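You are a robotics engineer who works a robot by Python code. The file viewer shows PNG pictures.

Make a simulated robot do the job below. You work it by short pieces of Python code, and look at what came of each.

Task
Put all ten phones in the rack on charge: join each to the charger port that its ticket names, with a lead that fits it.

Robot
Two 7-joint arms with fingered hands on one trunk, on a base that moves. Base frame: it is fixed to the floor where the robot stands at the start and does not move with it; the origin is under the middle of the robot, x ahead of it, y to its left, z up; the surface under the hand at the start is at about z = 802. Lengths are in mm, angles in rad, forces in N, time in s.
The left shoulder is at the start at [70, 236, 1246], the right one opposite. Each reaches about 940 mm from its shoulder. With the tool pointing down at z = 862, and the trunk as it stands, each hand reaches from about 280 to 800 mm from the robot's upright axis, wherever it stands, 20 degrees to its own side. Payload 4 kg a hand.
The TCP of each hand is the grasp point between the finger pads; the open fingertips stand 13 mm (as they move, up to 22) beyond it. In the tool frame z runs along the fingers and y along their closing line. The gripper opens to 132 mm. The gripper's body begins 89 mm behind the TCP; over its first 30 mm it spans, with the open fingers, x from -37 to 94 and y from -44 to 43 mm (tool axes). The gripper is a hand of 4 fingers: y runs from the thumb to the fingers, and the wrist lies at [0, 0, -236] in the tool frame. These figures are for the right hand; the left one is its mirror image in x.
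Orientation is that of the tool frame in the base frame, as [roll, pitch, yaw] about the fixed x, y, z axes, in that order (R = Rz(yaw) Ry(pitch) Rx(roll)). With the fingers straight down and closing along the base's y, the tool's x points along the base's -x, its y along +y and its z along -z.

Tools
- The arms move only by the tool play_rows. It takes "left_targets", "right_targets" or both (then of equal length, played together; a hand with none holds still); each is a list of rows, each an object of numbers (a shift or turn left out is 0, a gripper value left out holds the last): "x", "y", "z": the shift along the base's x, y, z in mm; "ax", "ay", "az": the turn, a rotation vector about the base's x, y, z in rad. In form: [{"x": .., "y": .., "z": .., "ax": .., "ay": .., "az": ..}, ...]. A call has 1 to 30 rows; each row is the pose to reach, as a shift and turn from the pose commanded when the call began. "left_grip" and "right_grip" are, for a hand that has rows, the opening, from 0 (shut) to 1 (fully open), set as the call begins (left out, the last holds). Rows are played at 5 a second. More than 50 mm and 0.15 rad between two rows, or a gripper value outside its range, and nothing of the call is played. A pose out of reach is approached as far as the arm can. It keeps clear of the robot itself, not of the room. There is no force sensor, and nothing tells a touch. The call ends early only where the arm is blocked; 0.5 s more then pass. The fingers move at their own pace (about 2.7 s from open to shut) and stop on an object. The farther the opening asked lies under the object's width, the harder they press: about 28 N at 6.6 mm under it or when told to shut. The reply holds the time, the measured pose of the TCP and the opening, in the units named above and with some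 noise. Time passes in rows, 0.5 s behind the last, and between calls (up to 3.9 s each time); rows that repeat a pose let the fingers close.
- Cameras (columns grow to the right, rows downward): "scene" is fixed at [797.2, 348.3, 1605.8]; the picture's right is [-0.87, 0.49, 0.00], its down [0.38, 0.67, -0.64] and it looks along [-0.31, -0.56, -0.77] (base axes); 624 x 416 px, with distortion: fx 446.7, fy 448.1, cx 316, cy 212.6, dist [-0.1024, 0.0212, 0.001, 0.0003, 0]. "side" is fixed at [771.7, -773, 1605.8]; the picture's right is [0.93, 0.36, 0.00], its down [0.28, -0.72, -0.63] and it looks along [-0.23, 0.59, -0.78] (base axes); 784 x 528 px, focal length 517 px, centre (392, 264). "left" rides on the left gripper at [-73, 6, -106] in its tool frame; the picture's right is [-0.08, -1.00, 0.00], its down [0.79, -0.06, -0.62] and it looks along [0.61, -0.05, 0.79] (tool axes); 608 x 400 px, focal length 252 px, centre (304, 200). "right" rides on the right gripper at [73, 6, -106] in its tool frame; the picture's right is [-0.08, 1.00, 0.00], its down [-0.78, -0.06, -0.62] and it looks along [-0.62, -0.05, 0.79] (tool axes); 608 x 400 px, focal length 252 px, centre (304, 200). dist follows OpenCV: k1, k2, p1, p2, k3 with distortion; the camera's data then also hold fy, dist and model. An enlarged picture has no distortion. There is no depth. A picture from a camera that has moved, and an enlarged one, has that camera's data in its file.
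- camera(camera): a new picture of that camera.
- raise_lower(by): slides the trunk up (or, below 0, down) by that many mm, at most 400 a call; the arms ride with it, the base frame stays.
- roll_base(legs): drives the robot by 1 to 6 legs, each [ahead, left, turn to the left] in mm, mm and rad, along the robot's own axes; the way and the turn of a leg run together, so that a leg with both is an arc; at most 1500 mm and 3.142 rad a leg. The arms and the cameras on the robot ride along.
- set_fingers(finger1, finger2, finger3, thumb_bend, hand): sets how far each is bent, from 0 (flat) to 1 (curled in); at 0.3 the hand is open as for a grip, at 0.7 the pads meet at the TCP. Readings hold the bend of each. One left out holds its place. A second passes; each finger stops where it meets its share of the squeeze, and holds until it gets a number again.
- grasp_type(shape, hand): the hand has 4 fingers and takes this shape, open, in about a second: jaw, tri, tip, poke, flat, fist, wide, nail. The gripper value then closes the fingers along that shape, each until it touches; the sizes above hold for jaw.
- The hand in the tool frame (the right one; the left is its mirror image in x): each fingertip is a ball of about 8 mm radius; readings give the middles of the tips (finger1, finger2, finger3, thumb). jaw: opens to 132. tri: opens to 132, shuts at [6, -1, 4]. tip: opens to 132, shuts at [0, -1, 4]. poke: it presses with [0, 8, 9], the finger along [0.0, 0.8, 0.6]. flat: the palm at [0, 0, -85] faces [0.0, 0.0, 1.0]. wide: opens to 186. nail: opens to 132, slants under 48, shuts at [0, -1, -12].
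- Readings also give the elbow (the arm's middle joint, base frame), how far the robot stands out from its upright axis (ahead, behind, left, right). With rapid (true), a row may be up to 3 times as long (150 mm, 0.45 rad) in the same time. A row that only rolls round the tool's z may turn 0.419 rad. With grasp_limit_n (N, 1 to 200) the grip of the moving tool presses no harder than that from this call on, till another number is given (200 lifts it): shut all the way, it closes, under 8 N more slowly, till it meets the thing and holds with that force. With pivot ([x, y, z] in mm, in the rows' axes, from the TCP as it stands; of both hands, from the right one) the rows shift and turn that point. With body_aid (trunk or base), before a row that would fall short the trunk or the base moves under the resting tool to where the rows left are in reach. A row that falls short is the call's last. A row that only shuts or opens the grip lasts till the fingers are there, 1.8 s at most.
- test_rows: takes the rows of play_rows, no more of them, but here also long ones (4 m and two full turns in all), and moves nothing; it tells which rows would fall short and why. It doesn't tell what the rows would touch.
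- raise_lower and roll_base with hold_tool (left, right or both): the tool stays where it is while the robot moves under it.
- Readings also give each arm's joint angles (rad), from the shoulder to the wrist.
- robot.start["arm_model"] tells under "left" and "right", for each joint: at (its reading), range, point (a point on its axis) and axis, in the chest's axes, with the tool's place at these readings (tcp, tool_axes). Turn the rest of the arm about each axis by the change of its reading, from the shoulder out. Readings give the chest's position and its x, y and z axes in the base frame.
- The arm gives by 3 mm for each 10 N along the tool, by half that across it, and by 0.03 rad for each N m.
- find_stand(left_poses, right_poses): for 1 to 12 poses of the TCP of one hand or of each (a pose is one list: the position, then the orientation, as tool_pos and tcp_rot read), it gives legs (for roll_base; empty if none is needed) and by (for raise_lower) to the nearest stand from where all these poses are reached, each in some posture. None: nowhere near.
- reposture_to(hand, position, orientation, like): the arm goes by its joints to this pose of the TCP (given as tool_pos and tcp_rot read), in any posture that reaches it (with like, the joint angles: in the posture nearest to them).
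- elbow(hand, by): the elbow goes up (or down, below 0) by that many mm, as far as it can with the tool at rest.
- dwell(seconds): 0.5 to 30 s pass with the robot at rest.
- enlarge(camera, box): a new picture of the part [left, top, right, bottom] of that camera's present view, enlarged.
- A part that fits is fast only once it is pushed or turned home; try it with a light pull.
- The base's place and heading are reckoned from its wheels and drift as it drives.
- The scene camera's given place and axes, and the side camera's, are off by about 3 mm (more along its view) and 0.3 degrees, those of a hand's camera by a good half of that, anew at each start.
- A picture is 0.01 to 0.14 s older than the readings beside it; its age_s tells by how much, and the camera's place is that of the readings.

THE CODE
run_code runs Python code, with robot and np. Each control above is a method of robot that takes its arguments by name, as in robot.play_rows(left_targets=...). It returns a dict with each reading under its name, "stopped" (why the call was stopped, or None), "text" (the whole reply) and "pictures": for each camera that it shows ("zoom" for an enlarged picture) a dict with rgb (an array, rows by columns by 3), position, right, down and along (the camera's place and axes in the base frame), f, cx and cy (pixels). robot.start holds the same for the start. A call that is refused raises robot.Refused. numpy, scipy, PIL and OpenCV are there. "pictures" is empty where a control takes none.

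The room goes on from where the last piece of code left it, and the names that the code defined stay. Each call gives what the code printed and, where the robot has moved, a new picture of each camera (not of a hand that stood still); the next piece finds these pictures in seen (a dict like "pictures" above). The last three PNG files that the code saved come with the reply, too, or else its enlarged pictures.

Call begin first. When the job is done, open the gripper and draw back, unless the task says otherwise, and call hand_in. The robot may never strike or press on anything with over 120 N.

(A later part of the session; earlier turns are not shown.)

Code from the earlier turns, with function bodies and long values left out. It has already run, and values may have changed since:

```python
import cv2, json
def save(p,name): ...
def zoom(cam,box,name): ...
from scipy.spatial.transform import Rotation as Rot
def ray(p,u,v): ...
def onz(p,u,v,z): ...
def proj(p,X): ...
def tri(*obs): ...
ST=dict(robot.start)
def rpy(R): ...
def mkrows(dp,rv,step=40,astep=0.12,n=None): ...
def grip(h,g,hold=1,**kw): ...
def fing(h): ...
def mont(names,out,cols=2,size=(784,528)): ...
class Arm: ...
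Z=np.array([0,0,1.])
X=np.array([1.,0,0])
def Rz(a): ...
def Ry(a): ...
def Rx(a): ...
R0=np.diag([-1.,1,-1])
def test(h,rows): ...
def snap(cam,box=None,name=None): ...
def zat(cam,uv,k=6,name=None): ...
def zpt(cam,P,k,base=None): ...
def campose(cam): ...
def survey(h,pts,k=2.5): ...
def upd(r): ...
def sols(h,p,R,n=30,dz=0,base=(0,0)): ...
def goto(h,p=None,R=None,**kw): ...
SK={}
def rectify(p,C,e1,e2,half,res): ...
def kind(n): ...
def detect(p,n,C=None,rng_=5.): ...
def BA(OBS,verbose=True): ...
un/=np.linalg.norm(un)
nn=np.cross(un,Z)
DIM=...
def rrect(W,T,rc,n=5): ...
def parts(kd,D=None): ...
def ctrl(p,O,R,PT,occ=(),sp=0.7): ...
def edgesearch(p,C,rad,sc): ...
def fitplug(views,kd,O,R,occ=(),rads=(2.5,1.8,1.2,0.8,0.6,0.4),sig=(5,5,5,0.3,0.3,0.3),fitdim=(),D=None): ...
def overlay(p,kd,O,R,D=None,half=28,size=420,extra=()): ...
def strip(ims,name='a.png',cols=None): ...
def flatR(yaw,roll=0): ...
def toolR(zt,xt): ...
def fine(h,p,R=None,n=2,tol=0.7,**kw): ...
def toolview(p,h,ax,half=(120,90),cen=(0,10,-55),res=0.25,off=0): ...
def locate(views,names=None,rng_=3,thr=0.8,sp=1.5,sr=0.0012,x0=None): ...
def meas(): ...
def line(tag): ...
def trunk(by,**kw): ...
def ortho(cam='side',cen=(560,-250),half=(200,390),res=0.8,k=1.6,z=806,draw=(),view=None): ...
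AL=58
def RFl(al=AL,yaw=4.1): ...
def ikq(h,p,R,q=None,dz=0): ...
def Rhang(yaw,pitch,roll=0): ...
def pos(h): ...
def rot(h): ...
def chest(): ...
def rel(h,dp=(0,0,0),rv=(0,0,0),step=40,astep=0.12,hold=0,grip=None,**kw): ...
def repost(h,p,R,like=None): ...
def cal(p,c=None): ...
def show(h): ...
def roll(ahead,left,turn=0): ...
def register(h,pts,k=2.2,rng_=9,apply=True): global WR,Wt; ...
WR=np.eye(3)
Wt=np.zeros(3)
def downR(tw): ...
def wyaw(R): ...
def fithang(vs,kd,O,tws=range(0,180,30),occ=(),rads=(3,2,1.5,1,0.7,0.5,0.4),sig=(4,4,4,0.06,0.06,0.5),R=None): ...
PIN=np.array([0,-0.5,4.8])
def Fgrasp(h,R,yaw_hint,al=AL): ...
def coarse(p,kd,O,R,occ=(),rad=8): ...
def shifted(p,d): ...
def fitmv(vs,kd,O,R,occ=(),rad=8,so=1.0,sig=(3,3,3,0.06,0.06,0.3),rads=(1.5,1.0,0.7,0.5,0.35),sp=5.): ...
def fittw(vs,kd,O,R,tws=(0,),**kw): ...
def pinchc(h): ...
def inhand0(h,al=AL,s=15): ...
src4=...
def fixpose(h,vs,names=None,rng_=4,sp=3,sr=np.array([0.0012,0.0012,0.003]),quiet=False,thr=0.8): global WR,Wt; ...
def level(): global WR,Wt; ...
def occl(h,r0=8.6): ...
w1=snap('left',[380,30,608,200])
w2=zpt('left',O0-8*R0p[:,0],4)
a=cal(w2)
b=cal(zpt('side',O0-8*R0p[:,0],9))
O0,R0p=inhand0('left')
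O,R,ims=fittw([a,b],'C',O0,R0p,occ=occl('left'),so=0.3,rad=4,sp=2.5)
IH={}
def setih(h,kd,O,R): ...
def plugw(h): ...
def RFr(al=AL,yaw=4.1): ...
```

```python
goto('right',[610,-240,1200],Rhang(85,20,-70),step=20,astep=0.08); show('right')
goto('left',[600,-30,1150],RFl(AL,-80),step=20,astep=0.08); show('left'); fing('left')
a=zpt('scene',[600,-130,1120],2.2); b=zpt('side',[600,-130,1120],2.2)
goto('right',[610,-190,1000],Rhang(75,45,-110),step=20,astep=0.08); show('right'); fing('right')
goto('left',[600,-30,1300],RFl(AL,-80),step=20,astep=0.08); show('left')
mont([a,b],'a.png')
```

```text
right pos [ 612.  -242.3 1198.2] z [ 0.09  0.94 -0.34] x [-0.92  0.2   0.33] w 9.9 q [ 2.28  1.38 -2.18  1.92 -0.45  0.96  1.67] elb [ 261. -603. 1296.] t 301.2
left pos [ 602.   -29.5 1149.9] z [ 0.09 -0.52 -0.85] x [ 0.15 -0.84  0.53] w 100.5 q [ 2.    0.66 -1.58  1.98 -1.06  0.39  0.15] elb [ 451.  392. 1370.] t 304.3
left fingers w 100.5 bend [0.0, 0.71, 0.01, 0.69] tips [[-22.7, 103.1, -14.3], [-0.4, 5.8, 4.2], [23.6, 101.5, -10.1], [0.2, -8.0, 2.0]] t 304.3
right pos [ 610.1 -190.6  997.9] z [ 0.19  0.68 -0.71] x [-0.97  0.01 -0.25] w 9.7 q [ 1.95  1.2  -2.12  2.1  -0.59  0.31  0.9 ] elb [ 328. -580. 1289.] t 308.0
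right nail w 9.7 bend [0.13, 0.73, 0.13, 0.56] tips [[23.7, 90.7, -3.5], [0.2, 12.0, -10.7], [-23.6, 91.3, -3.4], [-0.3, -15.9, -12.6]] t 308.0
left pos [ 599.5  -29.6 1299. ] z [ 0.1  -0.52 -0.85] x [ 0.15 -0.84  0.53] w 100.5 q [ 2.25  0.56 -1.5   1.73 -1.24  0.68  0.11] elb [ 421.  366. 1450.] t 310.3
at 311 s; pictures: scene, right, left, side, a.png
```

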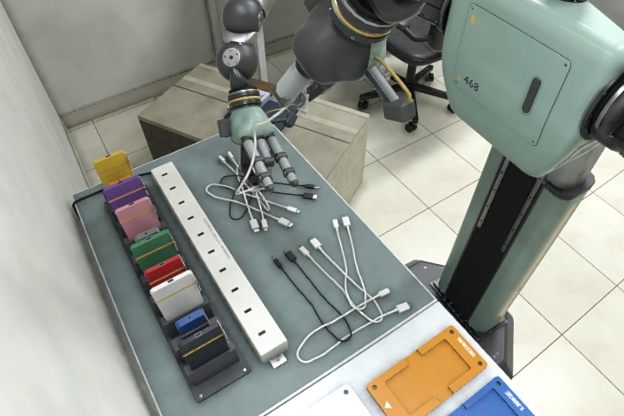

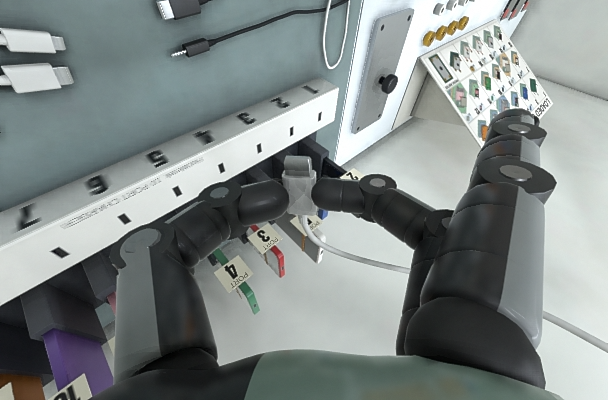

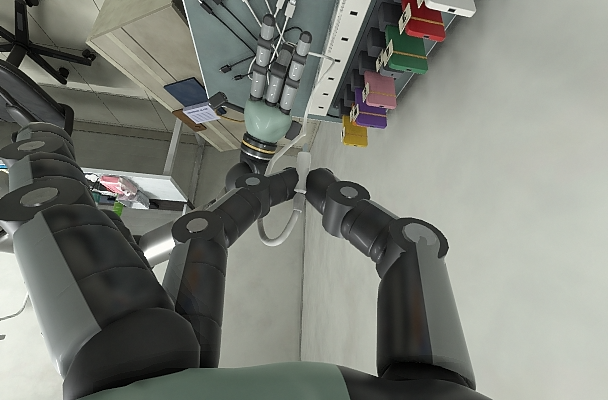

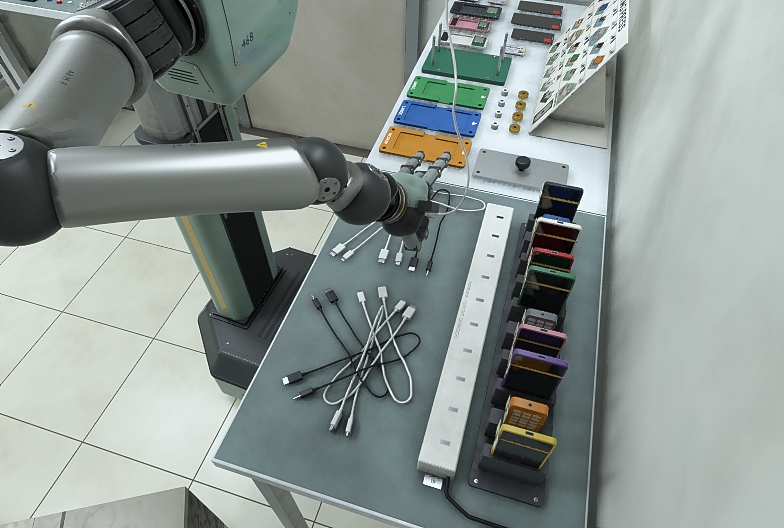

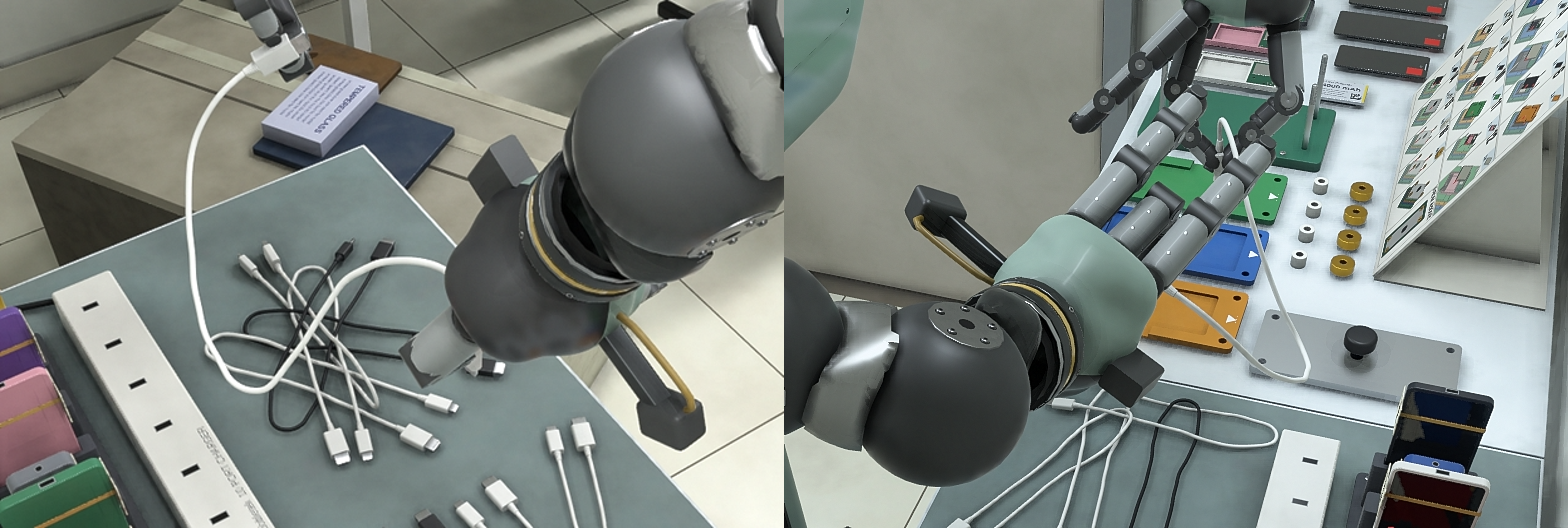

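```python
goto('right',[590,-110,935],step=15); show('right')
grip('right',0.3,hold=6,grasp_limit_n=200)
rel('right',(-20,-130,20),step=25)
upd(robot.grasp_type(shape='tip',hand='right')); grip('right',0.3,hold=9)
upd(robot.dwell(seconds=1)); fing('left')
a=cal(zpt('side',[600,-60,920],4)); b=cal(zpt('scene',[600,-60,920],4))
mont([a,b],'a.png',size=(784,528))
```

```text
right pos [ 588.9 -108.4  936.8] z [ 0.19  0.68 -0.71] x [-0.97  0.01 -0.25] w 9.7 q [ 1.76  1.01 -2.13  2.15 -0.41  0.05  0.97] elb [ 389. -547. 1272.] t 312.6
left fingers w 100.5 bend [0.0, 0.71, 0.01, 0.69] tips [[-22.7, 103.1, -14.3], [-0.4, 5.8, 4.2], [23.6, 101.5, -10.1], [0.2, -8.0, 2.0]] t 323.7
at 324 s; pictures: scene, right, side, a.png
```

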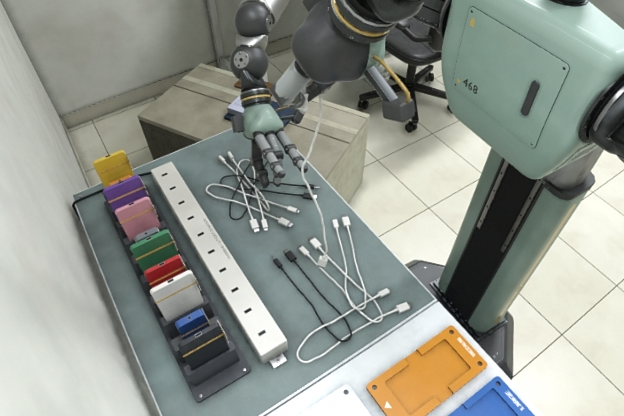

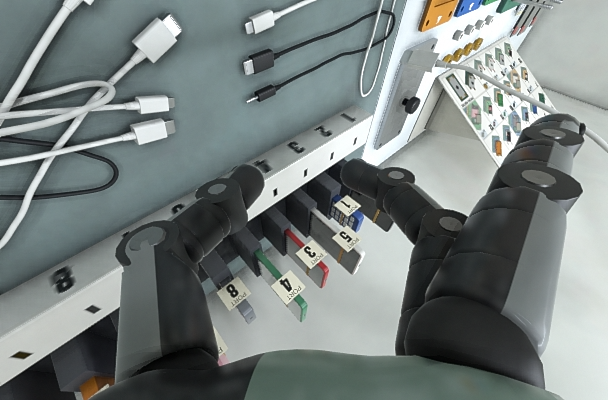

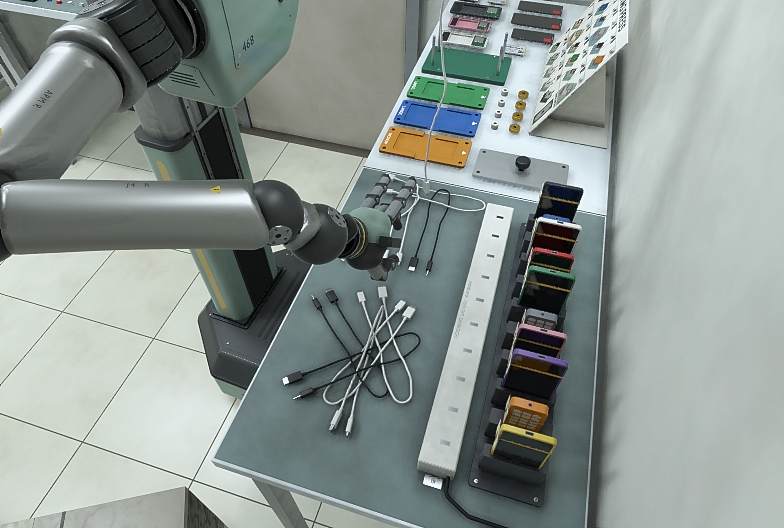

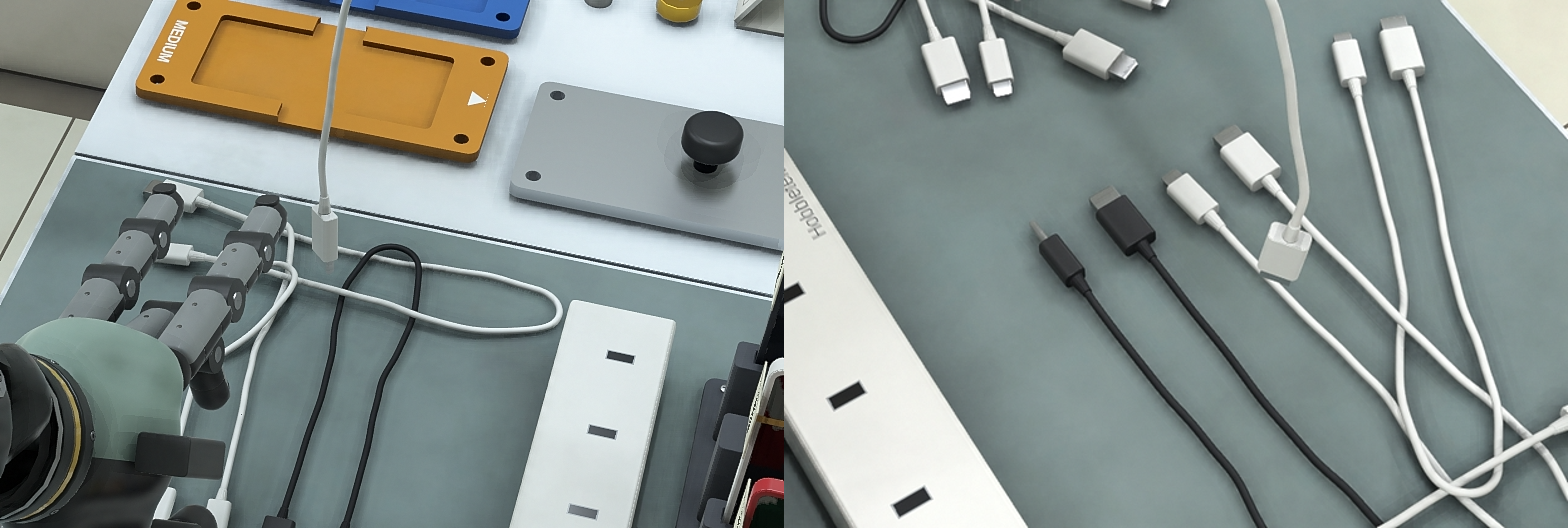

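```python
SS=624/784
def clickpose(kd,top,front):
    """top, front: lists of (view,u,v) for the strain relief's end and the middle of the body's front"""
    P1,e1=tri(*top);P0,e0=tri(*front); ax=(P0-P1)/np.linalg.norm(P0-P1); print('click',P0,e0,e1,'len',np.linalg.norm(P0-P1).round(1),'axis',ax)
    R=toolR(ax,X); return P0,np.c_[ax,R[:,0],R[:,1]]
O0,R0p=clickpose('A',[(a,325,197),(b,512*SS,218*SS)],[(a,327,258),(b,493*SS,272*SS)])
c=cal(zpt('right',O0,5))
OA,RA,ims=fittw([a,b],'A',O0,R0p,tws=range(0,180,30),so=0.3,rad=3,sig=(3,3,3,0.2,0.2,0.4))
print(RA)
strip(ims+[overlay(c,'A',OA,RA)])
```

```text
click [564.2  -44.82 899.33] [0.14, 0.14] [0.94, 0.94] len 36.6 axis [ 0.13 -0.09 -0.99]
fit [563.3  -46.15 903.45] axis [ 0.11 -0.15 -0.98] wyaw -43.3 [(115, 0.63), (94, 0.71)] offs [0.7]
[[ 0.11  0.72 -0.69]
 [-0.15 -0.67 -0.72]
 [-0.98  0.19  0.03]]
at 324 s; pictures: a.png
```

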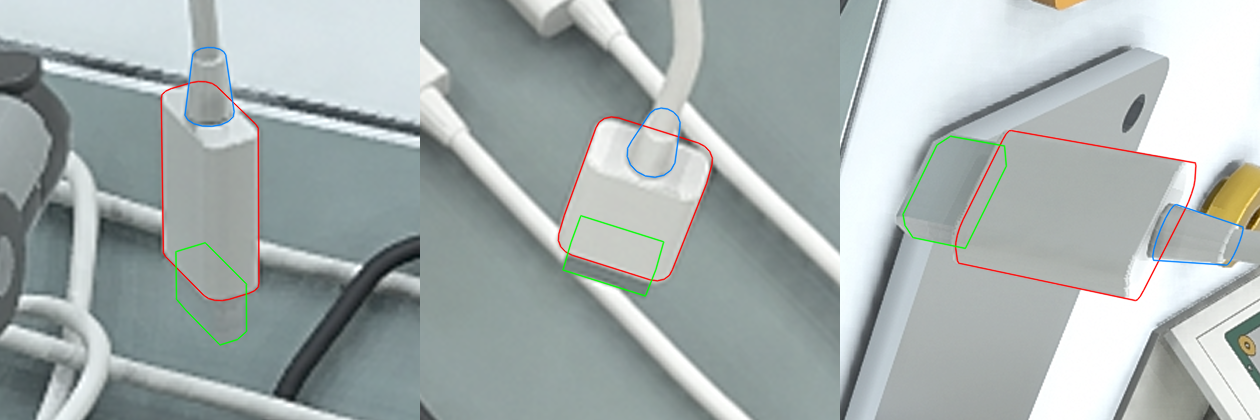

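```python
pl=pos('left'); 
goto('right',[520,-260,960],RFr(AL,35)); show('right')
goto('left',[610,-60,1300],RFl(AL,-10),step=10,astep=0.06); show('left')
upd(robot.dwell(seconds=2.5))
M=Rz(70); O0=pos('left')+M@(OA-pl); R0p=M@RA; print(O0)
a=cal(zpt('side',O0,5)); b=cal(zpt('scene',O0,5)); c=cal(zpt('right',O0,3))
try:
    OA,RA,ims=fittw([c,a,b],'A',O0,R0p,tws=(-25,0,25),so=1,rad=15,sp=20,sig=(3,3,3,0.2,0.2,0.4)); strip(ims,'b.png')
except Exception as e: print(e)
mont([a,b,c],'a.png',cols=3,size=(608,400))
```

```text
SHORT right [-7.05 -2.54  1.7 ] 0.119 [ 2.    1.45 -2.1   2.52 -0.93 -0.22  0.44]
right pos [ 527.1 -257.5  958.3] z [ 0.39  0.36 -0.85] x [-0.75 -0.41 -0.52] w 41.0 q [ 2.    1.45 -2.1   2.52 -0.93 -0.22  0.44] elb [ 255. -606. 1260.] t 325.6
left pos [ 607.5  -58.5 1299.4] z [ 0.52 -0.1  -0.85] x [ 0.83 -0.15  0.53] w 100.5 q [ 2.63  0.21 -1.76  1.79 -1.27  0.46  1.48] elb [ 356.  249. 1545.] t 330.3
[ 610.25 -100.12  902.05]
fit [ 612.91 -109.27  912.2 ] axis [ 0.16  0.06 -0.99] wyaw 20.7 [(125, 0.12), (115, 0.82), (103, 0.82)] offs [11.1, 22.1]
at 333 s; pictures: scene, right, left, side, b.png, a.png
```

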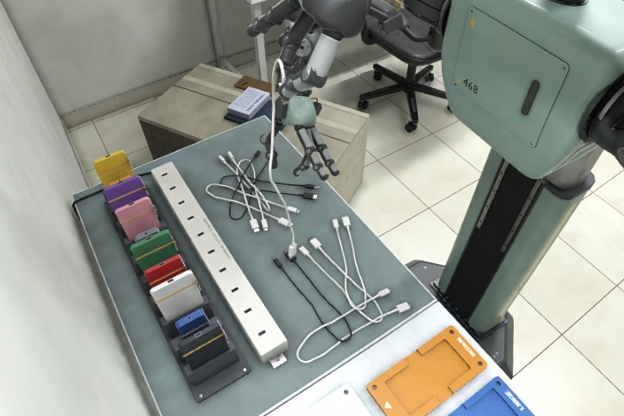

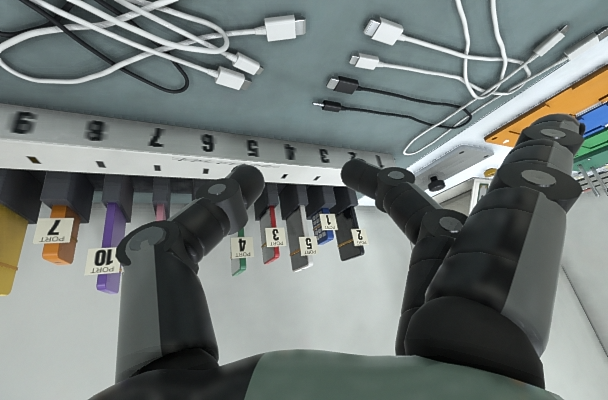

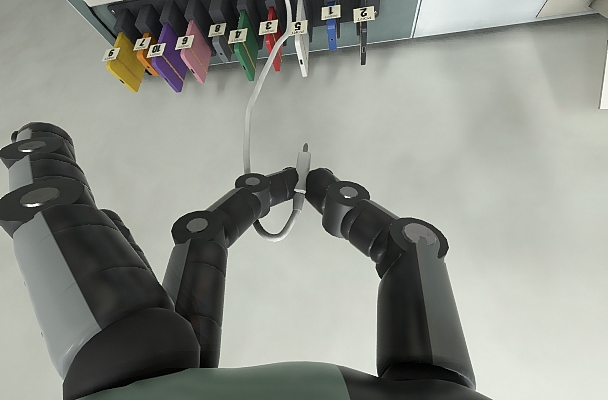

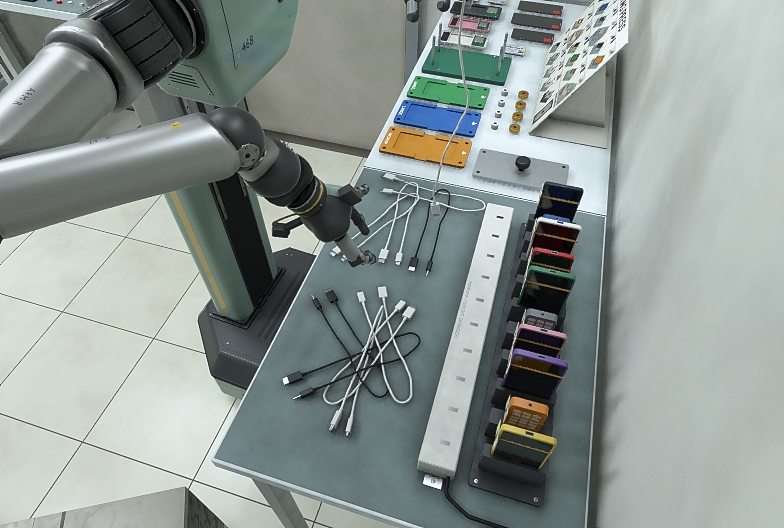

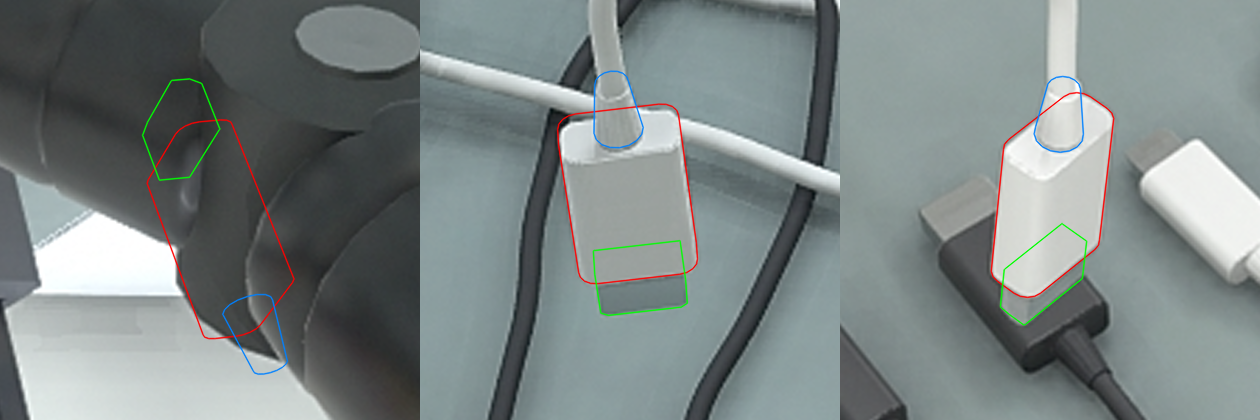

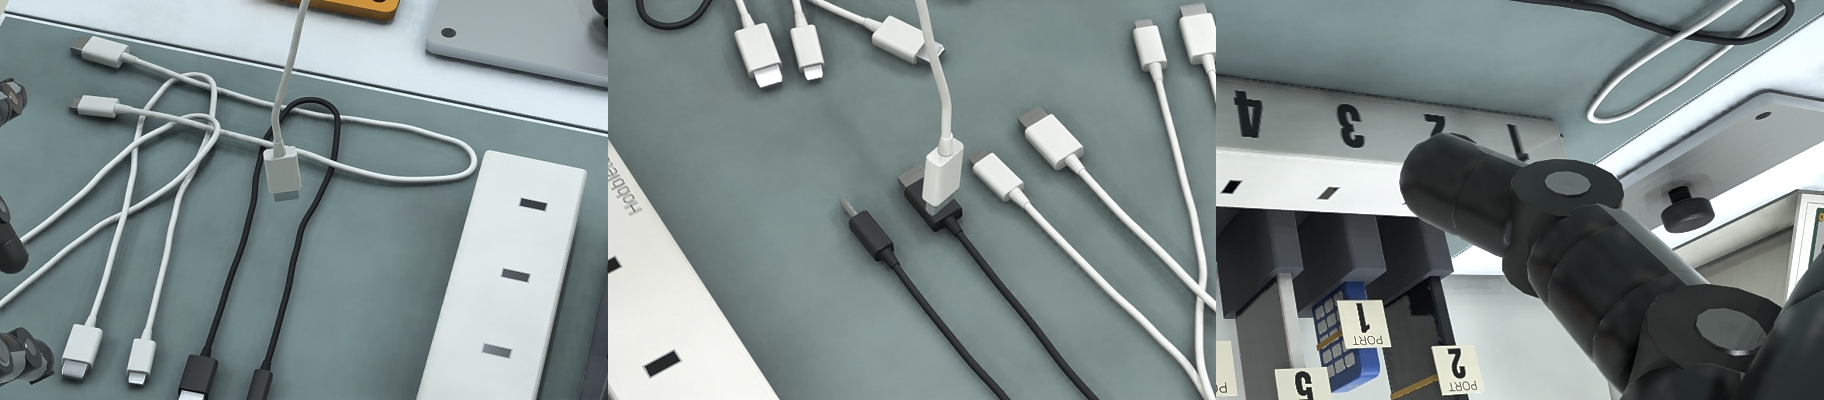

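```python
OA,RA,ims=fittw([a,b],'A',[603,-100,903],RA,so=0.2,rad=12,sp=20,sig=(3,3,3,0.1,0.1,0.2))
Rg=Fgrasp('right',RA,20); G=OA-16*RA[:,0]; hz=Rg[:,2]*[1,1,0]; hz/=np.linalg.norm(hz)
print(ikq('right',G-45*hz,Rg),ikq('right',G,Rg))
goto('right',G-50*hz-Rg@PIN+[0,-60,10],Rg,step=25)
fine('right',G-45*hz-Rg@PIN,Rg,step=25); show('right')
w1=zpt('right',SK[3],2.2); w2=zpt('right',G,4)
fixpose('right',[w1],rng_=6)
a=cal(zpt('side',G,8)); b=cal(zpt('scene',G,8)); c=cal(w2)
OA,RA,ims=fittw([c,a,b],'A',OA,RA,so=0.4,rad=8,sp=10,occ=occl('right'),sig=(3,3,3,0.1,0.1,0.2)); strip(ims)
```

```text
fit [599.54 -94.27 902.66] axis [ 0.16  0.06 -0.99] wyaw 20.0 [(114, 0.82), (103, 0.8)] offs [0.1]
(array([ 1.62,  0.58, -1.95,  2.46, -1.21, -0.97,  1.43]), np.float64(0.0), 0.05, array([ 487., -431., 1248.])) (array([ 1.51,  0.63, -1.8 ,  2.32, -1.15, -0.92,  1.19]), np.float64(0.0), 0.19, array([ 478., -444., 1220.]))
SHORT right [ 18.18  83.79 -25.69] 0.309 [ 1.88  1.45 -1.98  2.51 -0.94 -0.22  0.45]
SHORT right [ 22.48 143.79 -34.89] 0.31 [ 1.86  1.44 -1.96  2.51 -0.94 -0.22  0.45]
right pos [ 529.  -255.   956.9] z [ 0.39  0.36 -0.85] x [-0.75 -0.41 -0.52] w 41.0 q [ 1.86  1.44 -1.96  2.51 -0.94 -0.22  0.45] elb [ 256. -606. 1257.] t 336.5
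fixpose [-1.21 -0.87  1.5 ] [ 0.3 -0.  -0. ] 0.02 [3, 4, 6] 
fit [ 604.88 -100.58  902.47] axis [ 0.17  0.04 -0.98] wyaw 20.9 [(113, 0.84), (103, 0.81)] offs [0.2, 0.1]
at 337 s; pictures: scene, side, a.png
```

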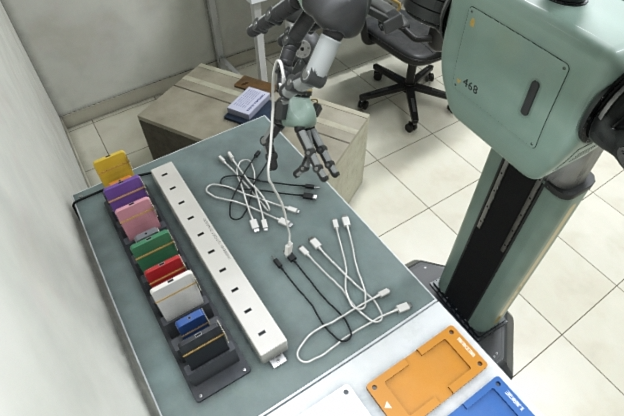

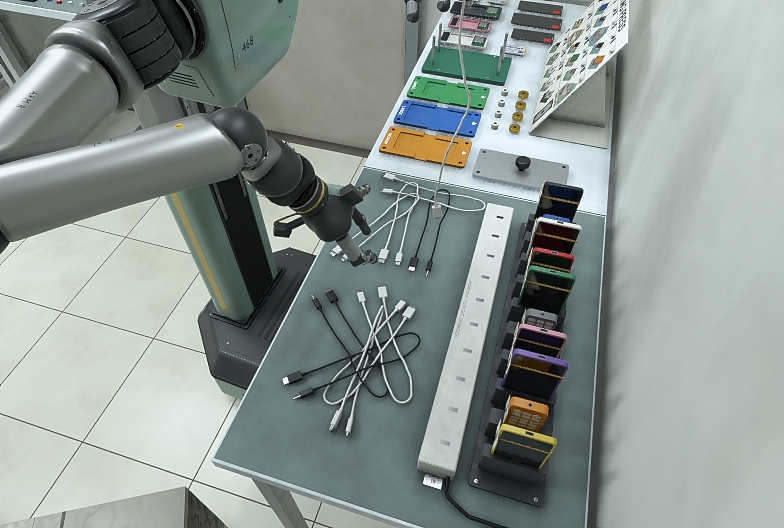

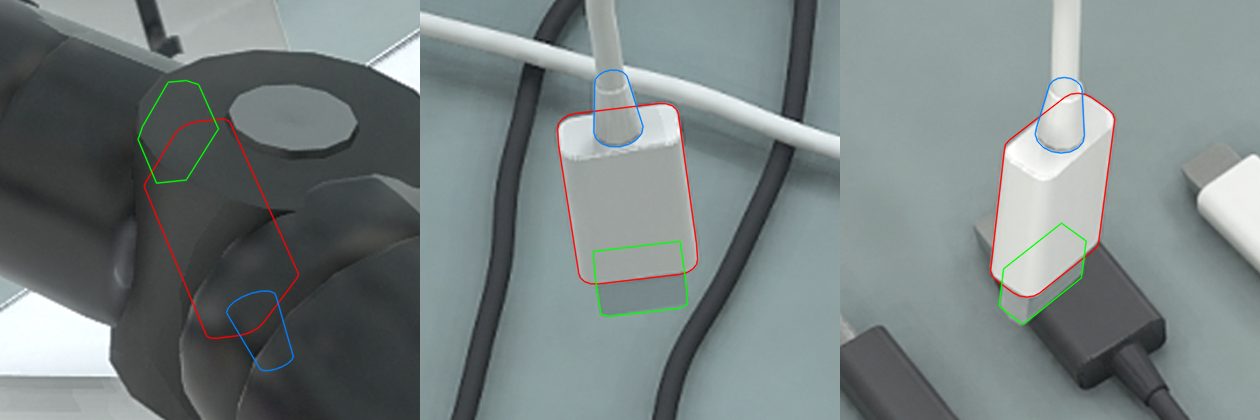

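```python
def glide(h,dp=(0,0,0),rv=(0,0,0),vmax=25,amax=0.08):
    dp=WR.T@np.array(dp,float);rv=WR.T@np.array(rv,float)
    k=int(np.ceil(max(np.linalg.norm(dp)/vmax,np.linalg.norm(rv)/amax,1)/6.2)); n=int(round(6.2*k))
    if n>30: glide(h,WR@dp/2,WR@rv/2,vmax,amax); return glide(h,WR@dp/2,WR@rv/2,vmax,amax)
    return upd(robot.play_rows(**{h+'_targets':mkrows(dp,rv,n=n)}))
level()
glide('left',(60,10,10)); OA=OA+[58,12,10]
G=OA-16*RA[:,0]
goto('right',[600,-230,950],RFr(AL,35),step=25)
goto('right',G-55*hz-Rg@PIN+[0,-30,0],Rg,step=25)
fine('right',G-50*hz-Rg@PIN,Rg,step=25); show('right')
upd(robot.dwell(seconds=3))
def lookhang(h,kd,O,R,socks=None,rad=10,fixed=('side','scene'),tws=(0,)):
    G=O-14*R[:,0]; vs=[]
    if h:
        w2=zpt(h,G,4)
        if socks is not None: fixpose(h,[zpt(h,socks,2.2)],rng_=6)
        vs=[cal(w2)]
    vs+=[cal(zpt(c,G,7)) for c in fixed]
    return fittw(vs,kd,O,R,tws=tws,so=0.5 if h else 0.2,rad=rad,sp=10,occ=occl(h) if h else (),sig=(3,3,3,0.1,0.1,0.2))
OA,RA,ims=lookhang('right','A',OA,RA,socks=SK[2]); 
upd(robot.dwell(seconds=0.5))
OA,RA,i2=lookhang('right','A',OA,RA); strip(ims+i2,cols=3)
```

```text
right pos [ 611.  -106.9  932.5] z [ 0.63  0.23 -0.75] x [-0.7  -0.26 -0.67] w 41.0 q [ 1.64  0.65 -1.89  2.34 -1.07 -0.84  1.18] elb [ 476. -452. 1254.] t 344.2
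fixpose [1.52 0.48 0.01] [-0.4 -0.1 -0.3] 0.05 [1, 2, 3, 4] 
fit [665.47 -91.05 913.86] axis [ 0.18  0.04 -0.98] wyaw 24.1 [(120, 0.93), (114, 0.79), (101, 0.86)] offs [0.1, 0.1]
fit [665.68 -91.05 913.68] axis [ 0.18  0.04 -0.98] wyaw 24.1 [(120, 0.93), (114, 0.85), (101, 0.84)] offs [0.1, 0.2]
at 348 s; pictures: scene, right, left, side, a.png
```

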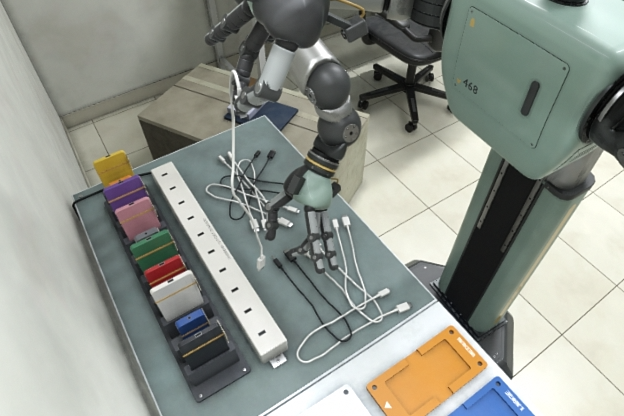

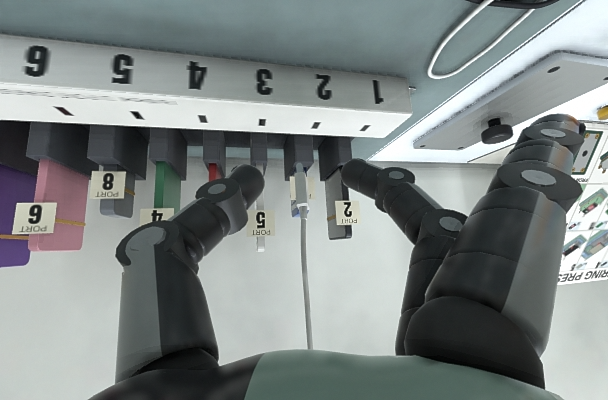

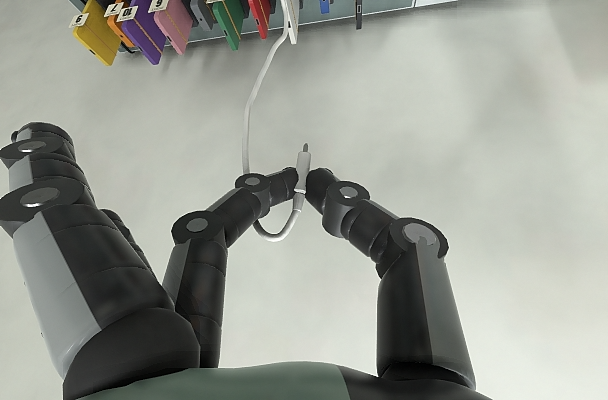

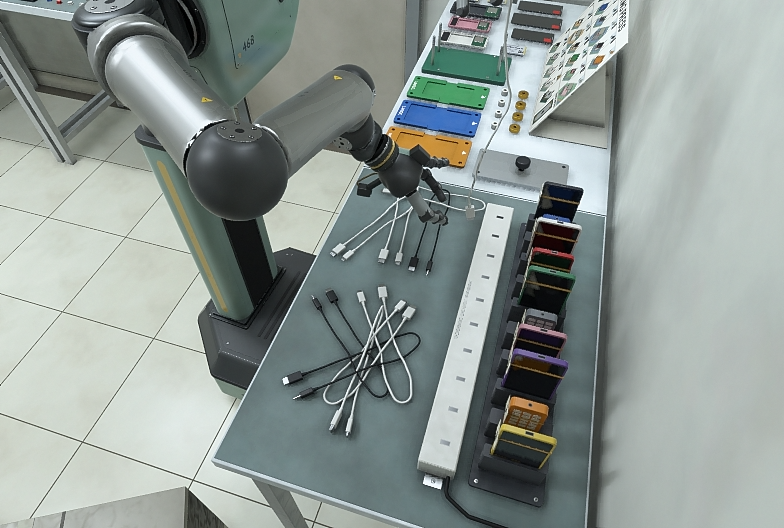

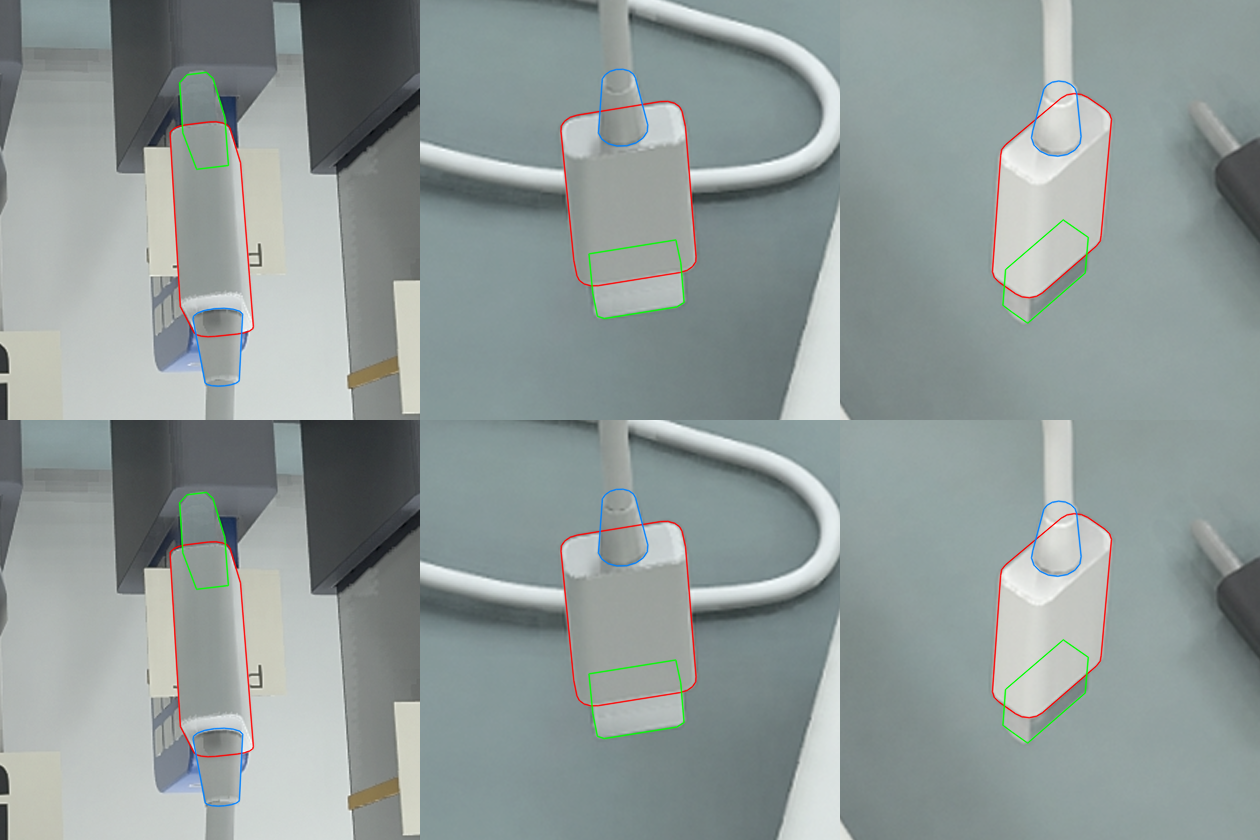

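```python
def pinchrel(h,O,R): return R.T@(pos(h)+rot(h)@PIN-O)
def takehang(h,kd,O,R,yaw,s=16,socks=None,al=AL,fixed=('side','scene'),F=20):
    Rg=Fgrasp(h,R,yaw,al); G=O-s*R[:,0]
    goto(h,G-Rg@PIN,Rg,step=12,astep=0.05,hold=2,grip=0.2)
    upd(robot.dwell(seconds=1))
    for i in range(4):
        O,R,ims=lookhang(h,kd,O,R,socks=socks,rad=5,fixed=fixed)
        e=pinchrel(h,O,R)+[s,0,0]; print(' pinch error',e)
        if abs(e[0])<1.6 and abs(e[1])<1.2 and abs(e[2])<3: break
        if np.abs(e).max()>8: print('too far off'); strip(ims); return None
        rel(h,-R@e,hold=3)
    grip(h,0.0,hold=9,grasp_limit_n=F); upd(robot.set_fingers(finger1=0.0,finger3=0.0,hand=h)); fing(h)
    O,R,i2=lookhang(h,kd,O,R,socks=socks,rad=4,fixed=fixed); setih(h,kd,O,R)
    print(' pinch at',pinchrel(h,O,R),'\n in tool',IH[h][1],IH[h][2][:,0],IH[h][2][:,2])
    strip(ims+i2,cols=len(ims)); return O,R
takehang('right','A',OA,RA,24,socks=SK[2])
```

```text
fixpose [-0.4   0.59  0.9 ] [-0.3 -0.   0.7] 0.05 [1, 2, 3] 
fit [666.83 -91.22 913.67] axis [ 0.18  0.03 -0.98] wyaw 22.9 [(119, 0.9), (63, 0.79), (103, 0.83)] offs [0.2, 0.3]
 pinch error [-1.6  -0.5  -0.66]
right fingers w 102.4 bend [0.01, 0.7, 0.03, 0.68] tips [[22.6, 103.7, -12.4], [0.1, 8.0, 5.1], [-22.8, 101.3, -11.8], [-0.1, -12.3, 2.7]] t 354.7
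fixpose [-0.09 -0.04  0.04] [-0.1 -0.  -0. ] 0.04 [1, 2, 3] 
fit [666.63 -92.73 914.98] axis [ 0.2  -0.03 -0.98] wyaw 20.6 [(90, 0.87), (68, 0.78), (70, 0.79)] offs [0.4, 0.4]
 pinch at [-16.4   -0.2   -0.96] 
 in tool [ 8.51 -2.71 18.68] [ 0.53 -0.08  0.85] [ 0.01 -1.   -0.09]
at 355 s; pictures: scene, right, side, a.png
```

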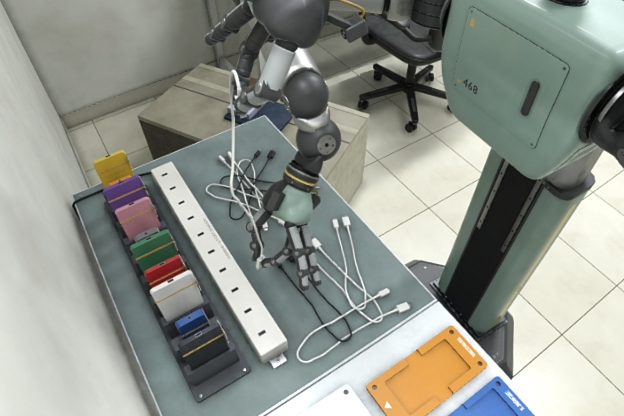

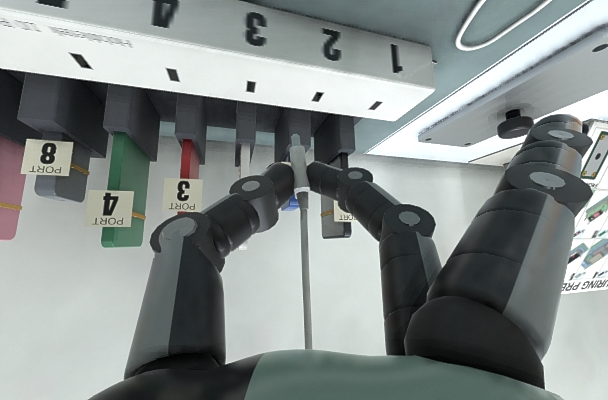

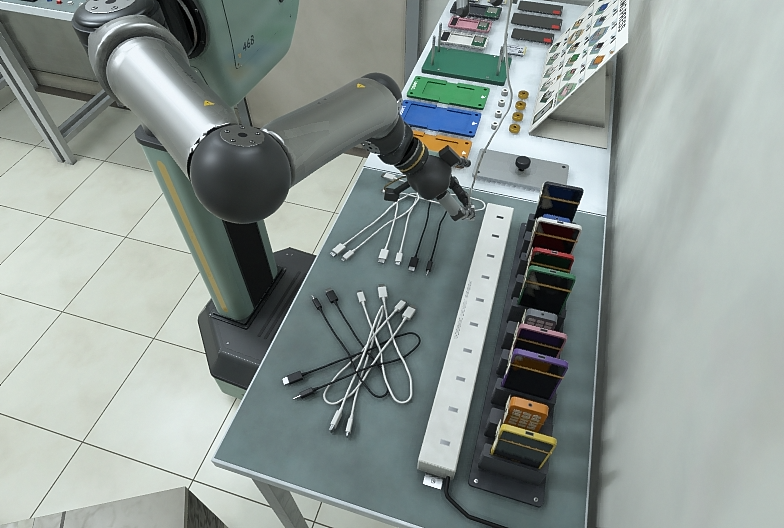

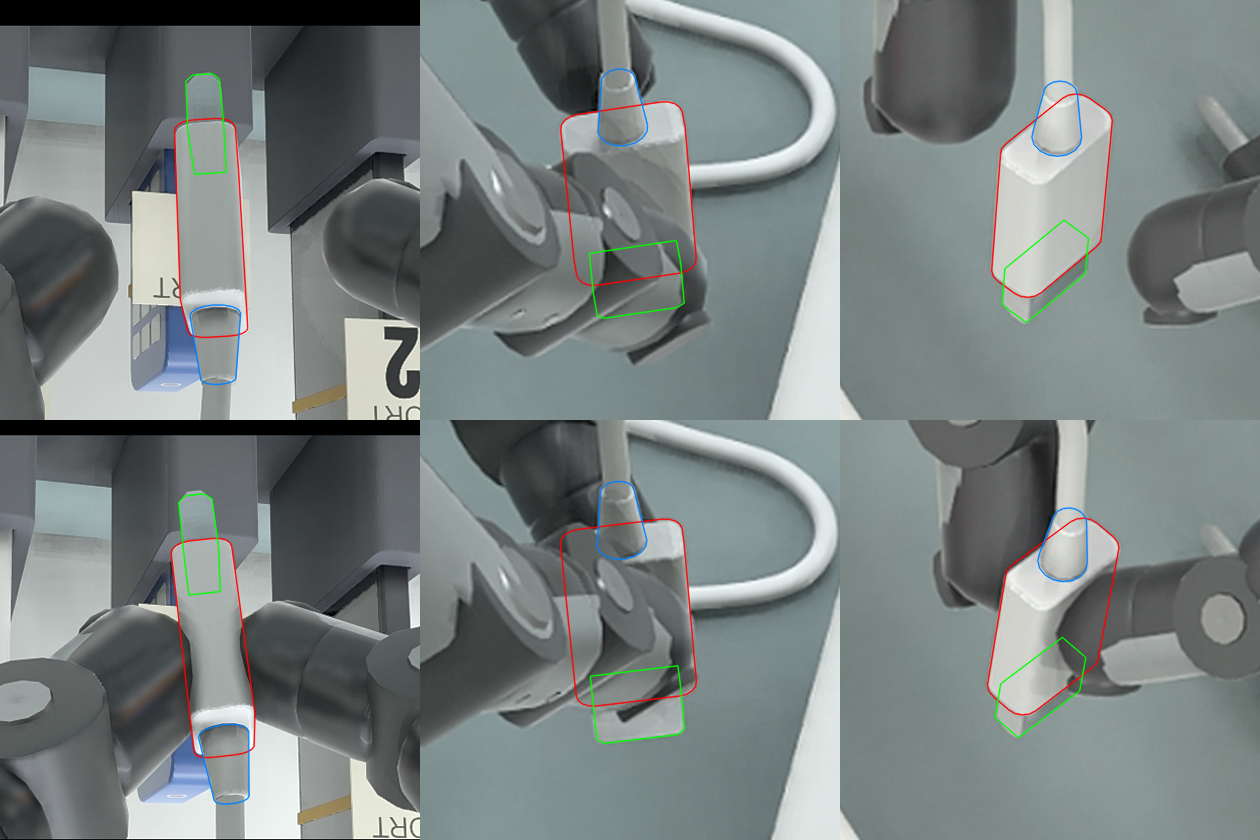

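```python
def sockR(R):
    w=nn*np.sign(R[:,1]@nn); return np.c_[-Z,w,np.cross(-Z,w)]
def toolfor(h,O,R):
    kd,o,r=IH[h]; Rt=R@r.T; return O-Rt@o,Rt
def sockoutline(n):
    hw={'A':(6.8,2.8),'C':(4.7,1.8),'P':(2.35,2.35)}[kind(n)]
    if kind(n)=='P': return np.array([SK[n]+hw[0]*(np.cos(t)*nn+np.sin(t)*un) for t in np.linspace(0,2*np.pi,17)])
    return np.array([SK[n]+a*hw[0]*nn+b*hw[1]*un for a,b in((1,1),(1,-1),(-1,-1),(-1,1))])
def tiperr(h,n):
    O,R=plugw(h); T=O+DIM[IH[h][0]]['l']*R[:,0]-SK[n]; return np.array([T@nn,T@un,T[2]])
def refit(h,v,sa=0.3,others=(),rad=0,upd_=True):
    """refit the held plug in the hand view v (calibrated); weak freedom along the line of sight"""
    kd=IH[h][0]; O,R=plugw(h)
    O2,R2,q,vs=fitmv([v]+list(others),kd,O,R,occ=occl(h),rad=rad,so=0.1,sig=(1,1,1,0.03,0.03,0.03),rads=(1.0,0.7,0.5,0.4,0.3),sp=1.)
    if not others:
        d=O-v['position']; d/=np.linalg.norm(d); O2=O2-d*((O2-O)@d)*(1-sa)
    ch=R.T@(O2-O); ra=np.degrees(R.T@Rot.from_matrix(R2@R.T).as_rotvec())
    if upd_: setih(h,kd,O2,R2)
    return O2,R2,q,ch,ra
level()
goto('left',[690,40,1215],RFl(AL,-10),step=20); show('left')
O,R=plugw('right'); Rt=sockR(R); n=2
p,Rr=toolfor('right',SK[n]+[0,0,9+12],Rt); print(p,ikq('right',p,Rr))
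goto('right',p+[0,0,25],Rr,step=15,astep=0.06); fine('right',p,Rr,step=10); show('right')
w1=zpt('right',SK[n],2.2); w2=zpt('right',SK[n]+[0,0,20],4)
fixpose('right',[w1],rng_=5); v=cal(w2); b=cal(zpt('scene',SK[n]+[0,0,20],7)); c=cal(zpt('side',SK[n]+[0,0,20],7))
print(tiperr('right',n))
O,R,q,ch,ra=refit('right',v,others=[b,c]); print(q,ch,ra,tiperr('right',n))
strip([overlay(x,'A',O,R,extra=[sockoutline(n)],half=34) for x in(v,b,c)])
```

```text
left pos [ 690.7   38.3 1212.8] z [ 0.52 -0.09 -0.85] x [ 0.84 -0.14  0.53] w 100.3 q [ 2.47  0.42 -1.96  1.89 -1.15  0.23  1.32] elb [ 397.  322. 1494.] t 356.6
[713.02 -56.69 885.81] (array([ 1.48,  0.42, -1.72,  1.78, -1.11, -0.62,  1.14]), np.float64(0.0), 0.36, array([ 511., -376., 1210.]))
right pos [713.9 -56.7 885.3] z [ 0.52  0.13 -0.85] x [-0.85 -0.06 -0.53] w 103.5 q [ 1.54  0.41 -1.81  1.79 -1.05 -0.59  1.18] elb [ 515. -374. 1232.] t 361.0
fixpose [ 0.34 -1.39 -1.07] [-0.9 -0.   1.7] 0.05 [1, 2, 3] 
[ 1.04 -1.24 10.41]
[(67, 0.9), (62, 0.77), (70, 0.6)] [-1.43  0.95 -0.62] [-0.01 -0.12  0.08] [ 2.01 -0.64 11.84]
at 361 s; pictures: scene, right, left, side, a.png
```

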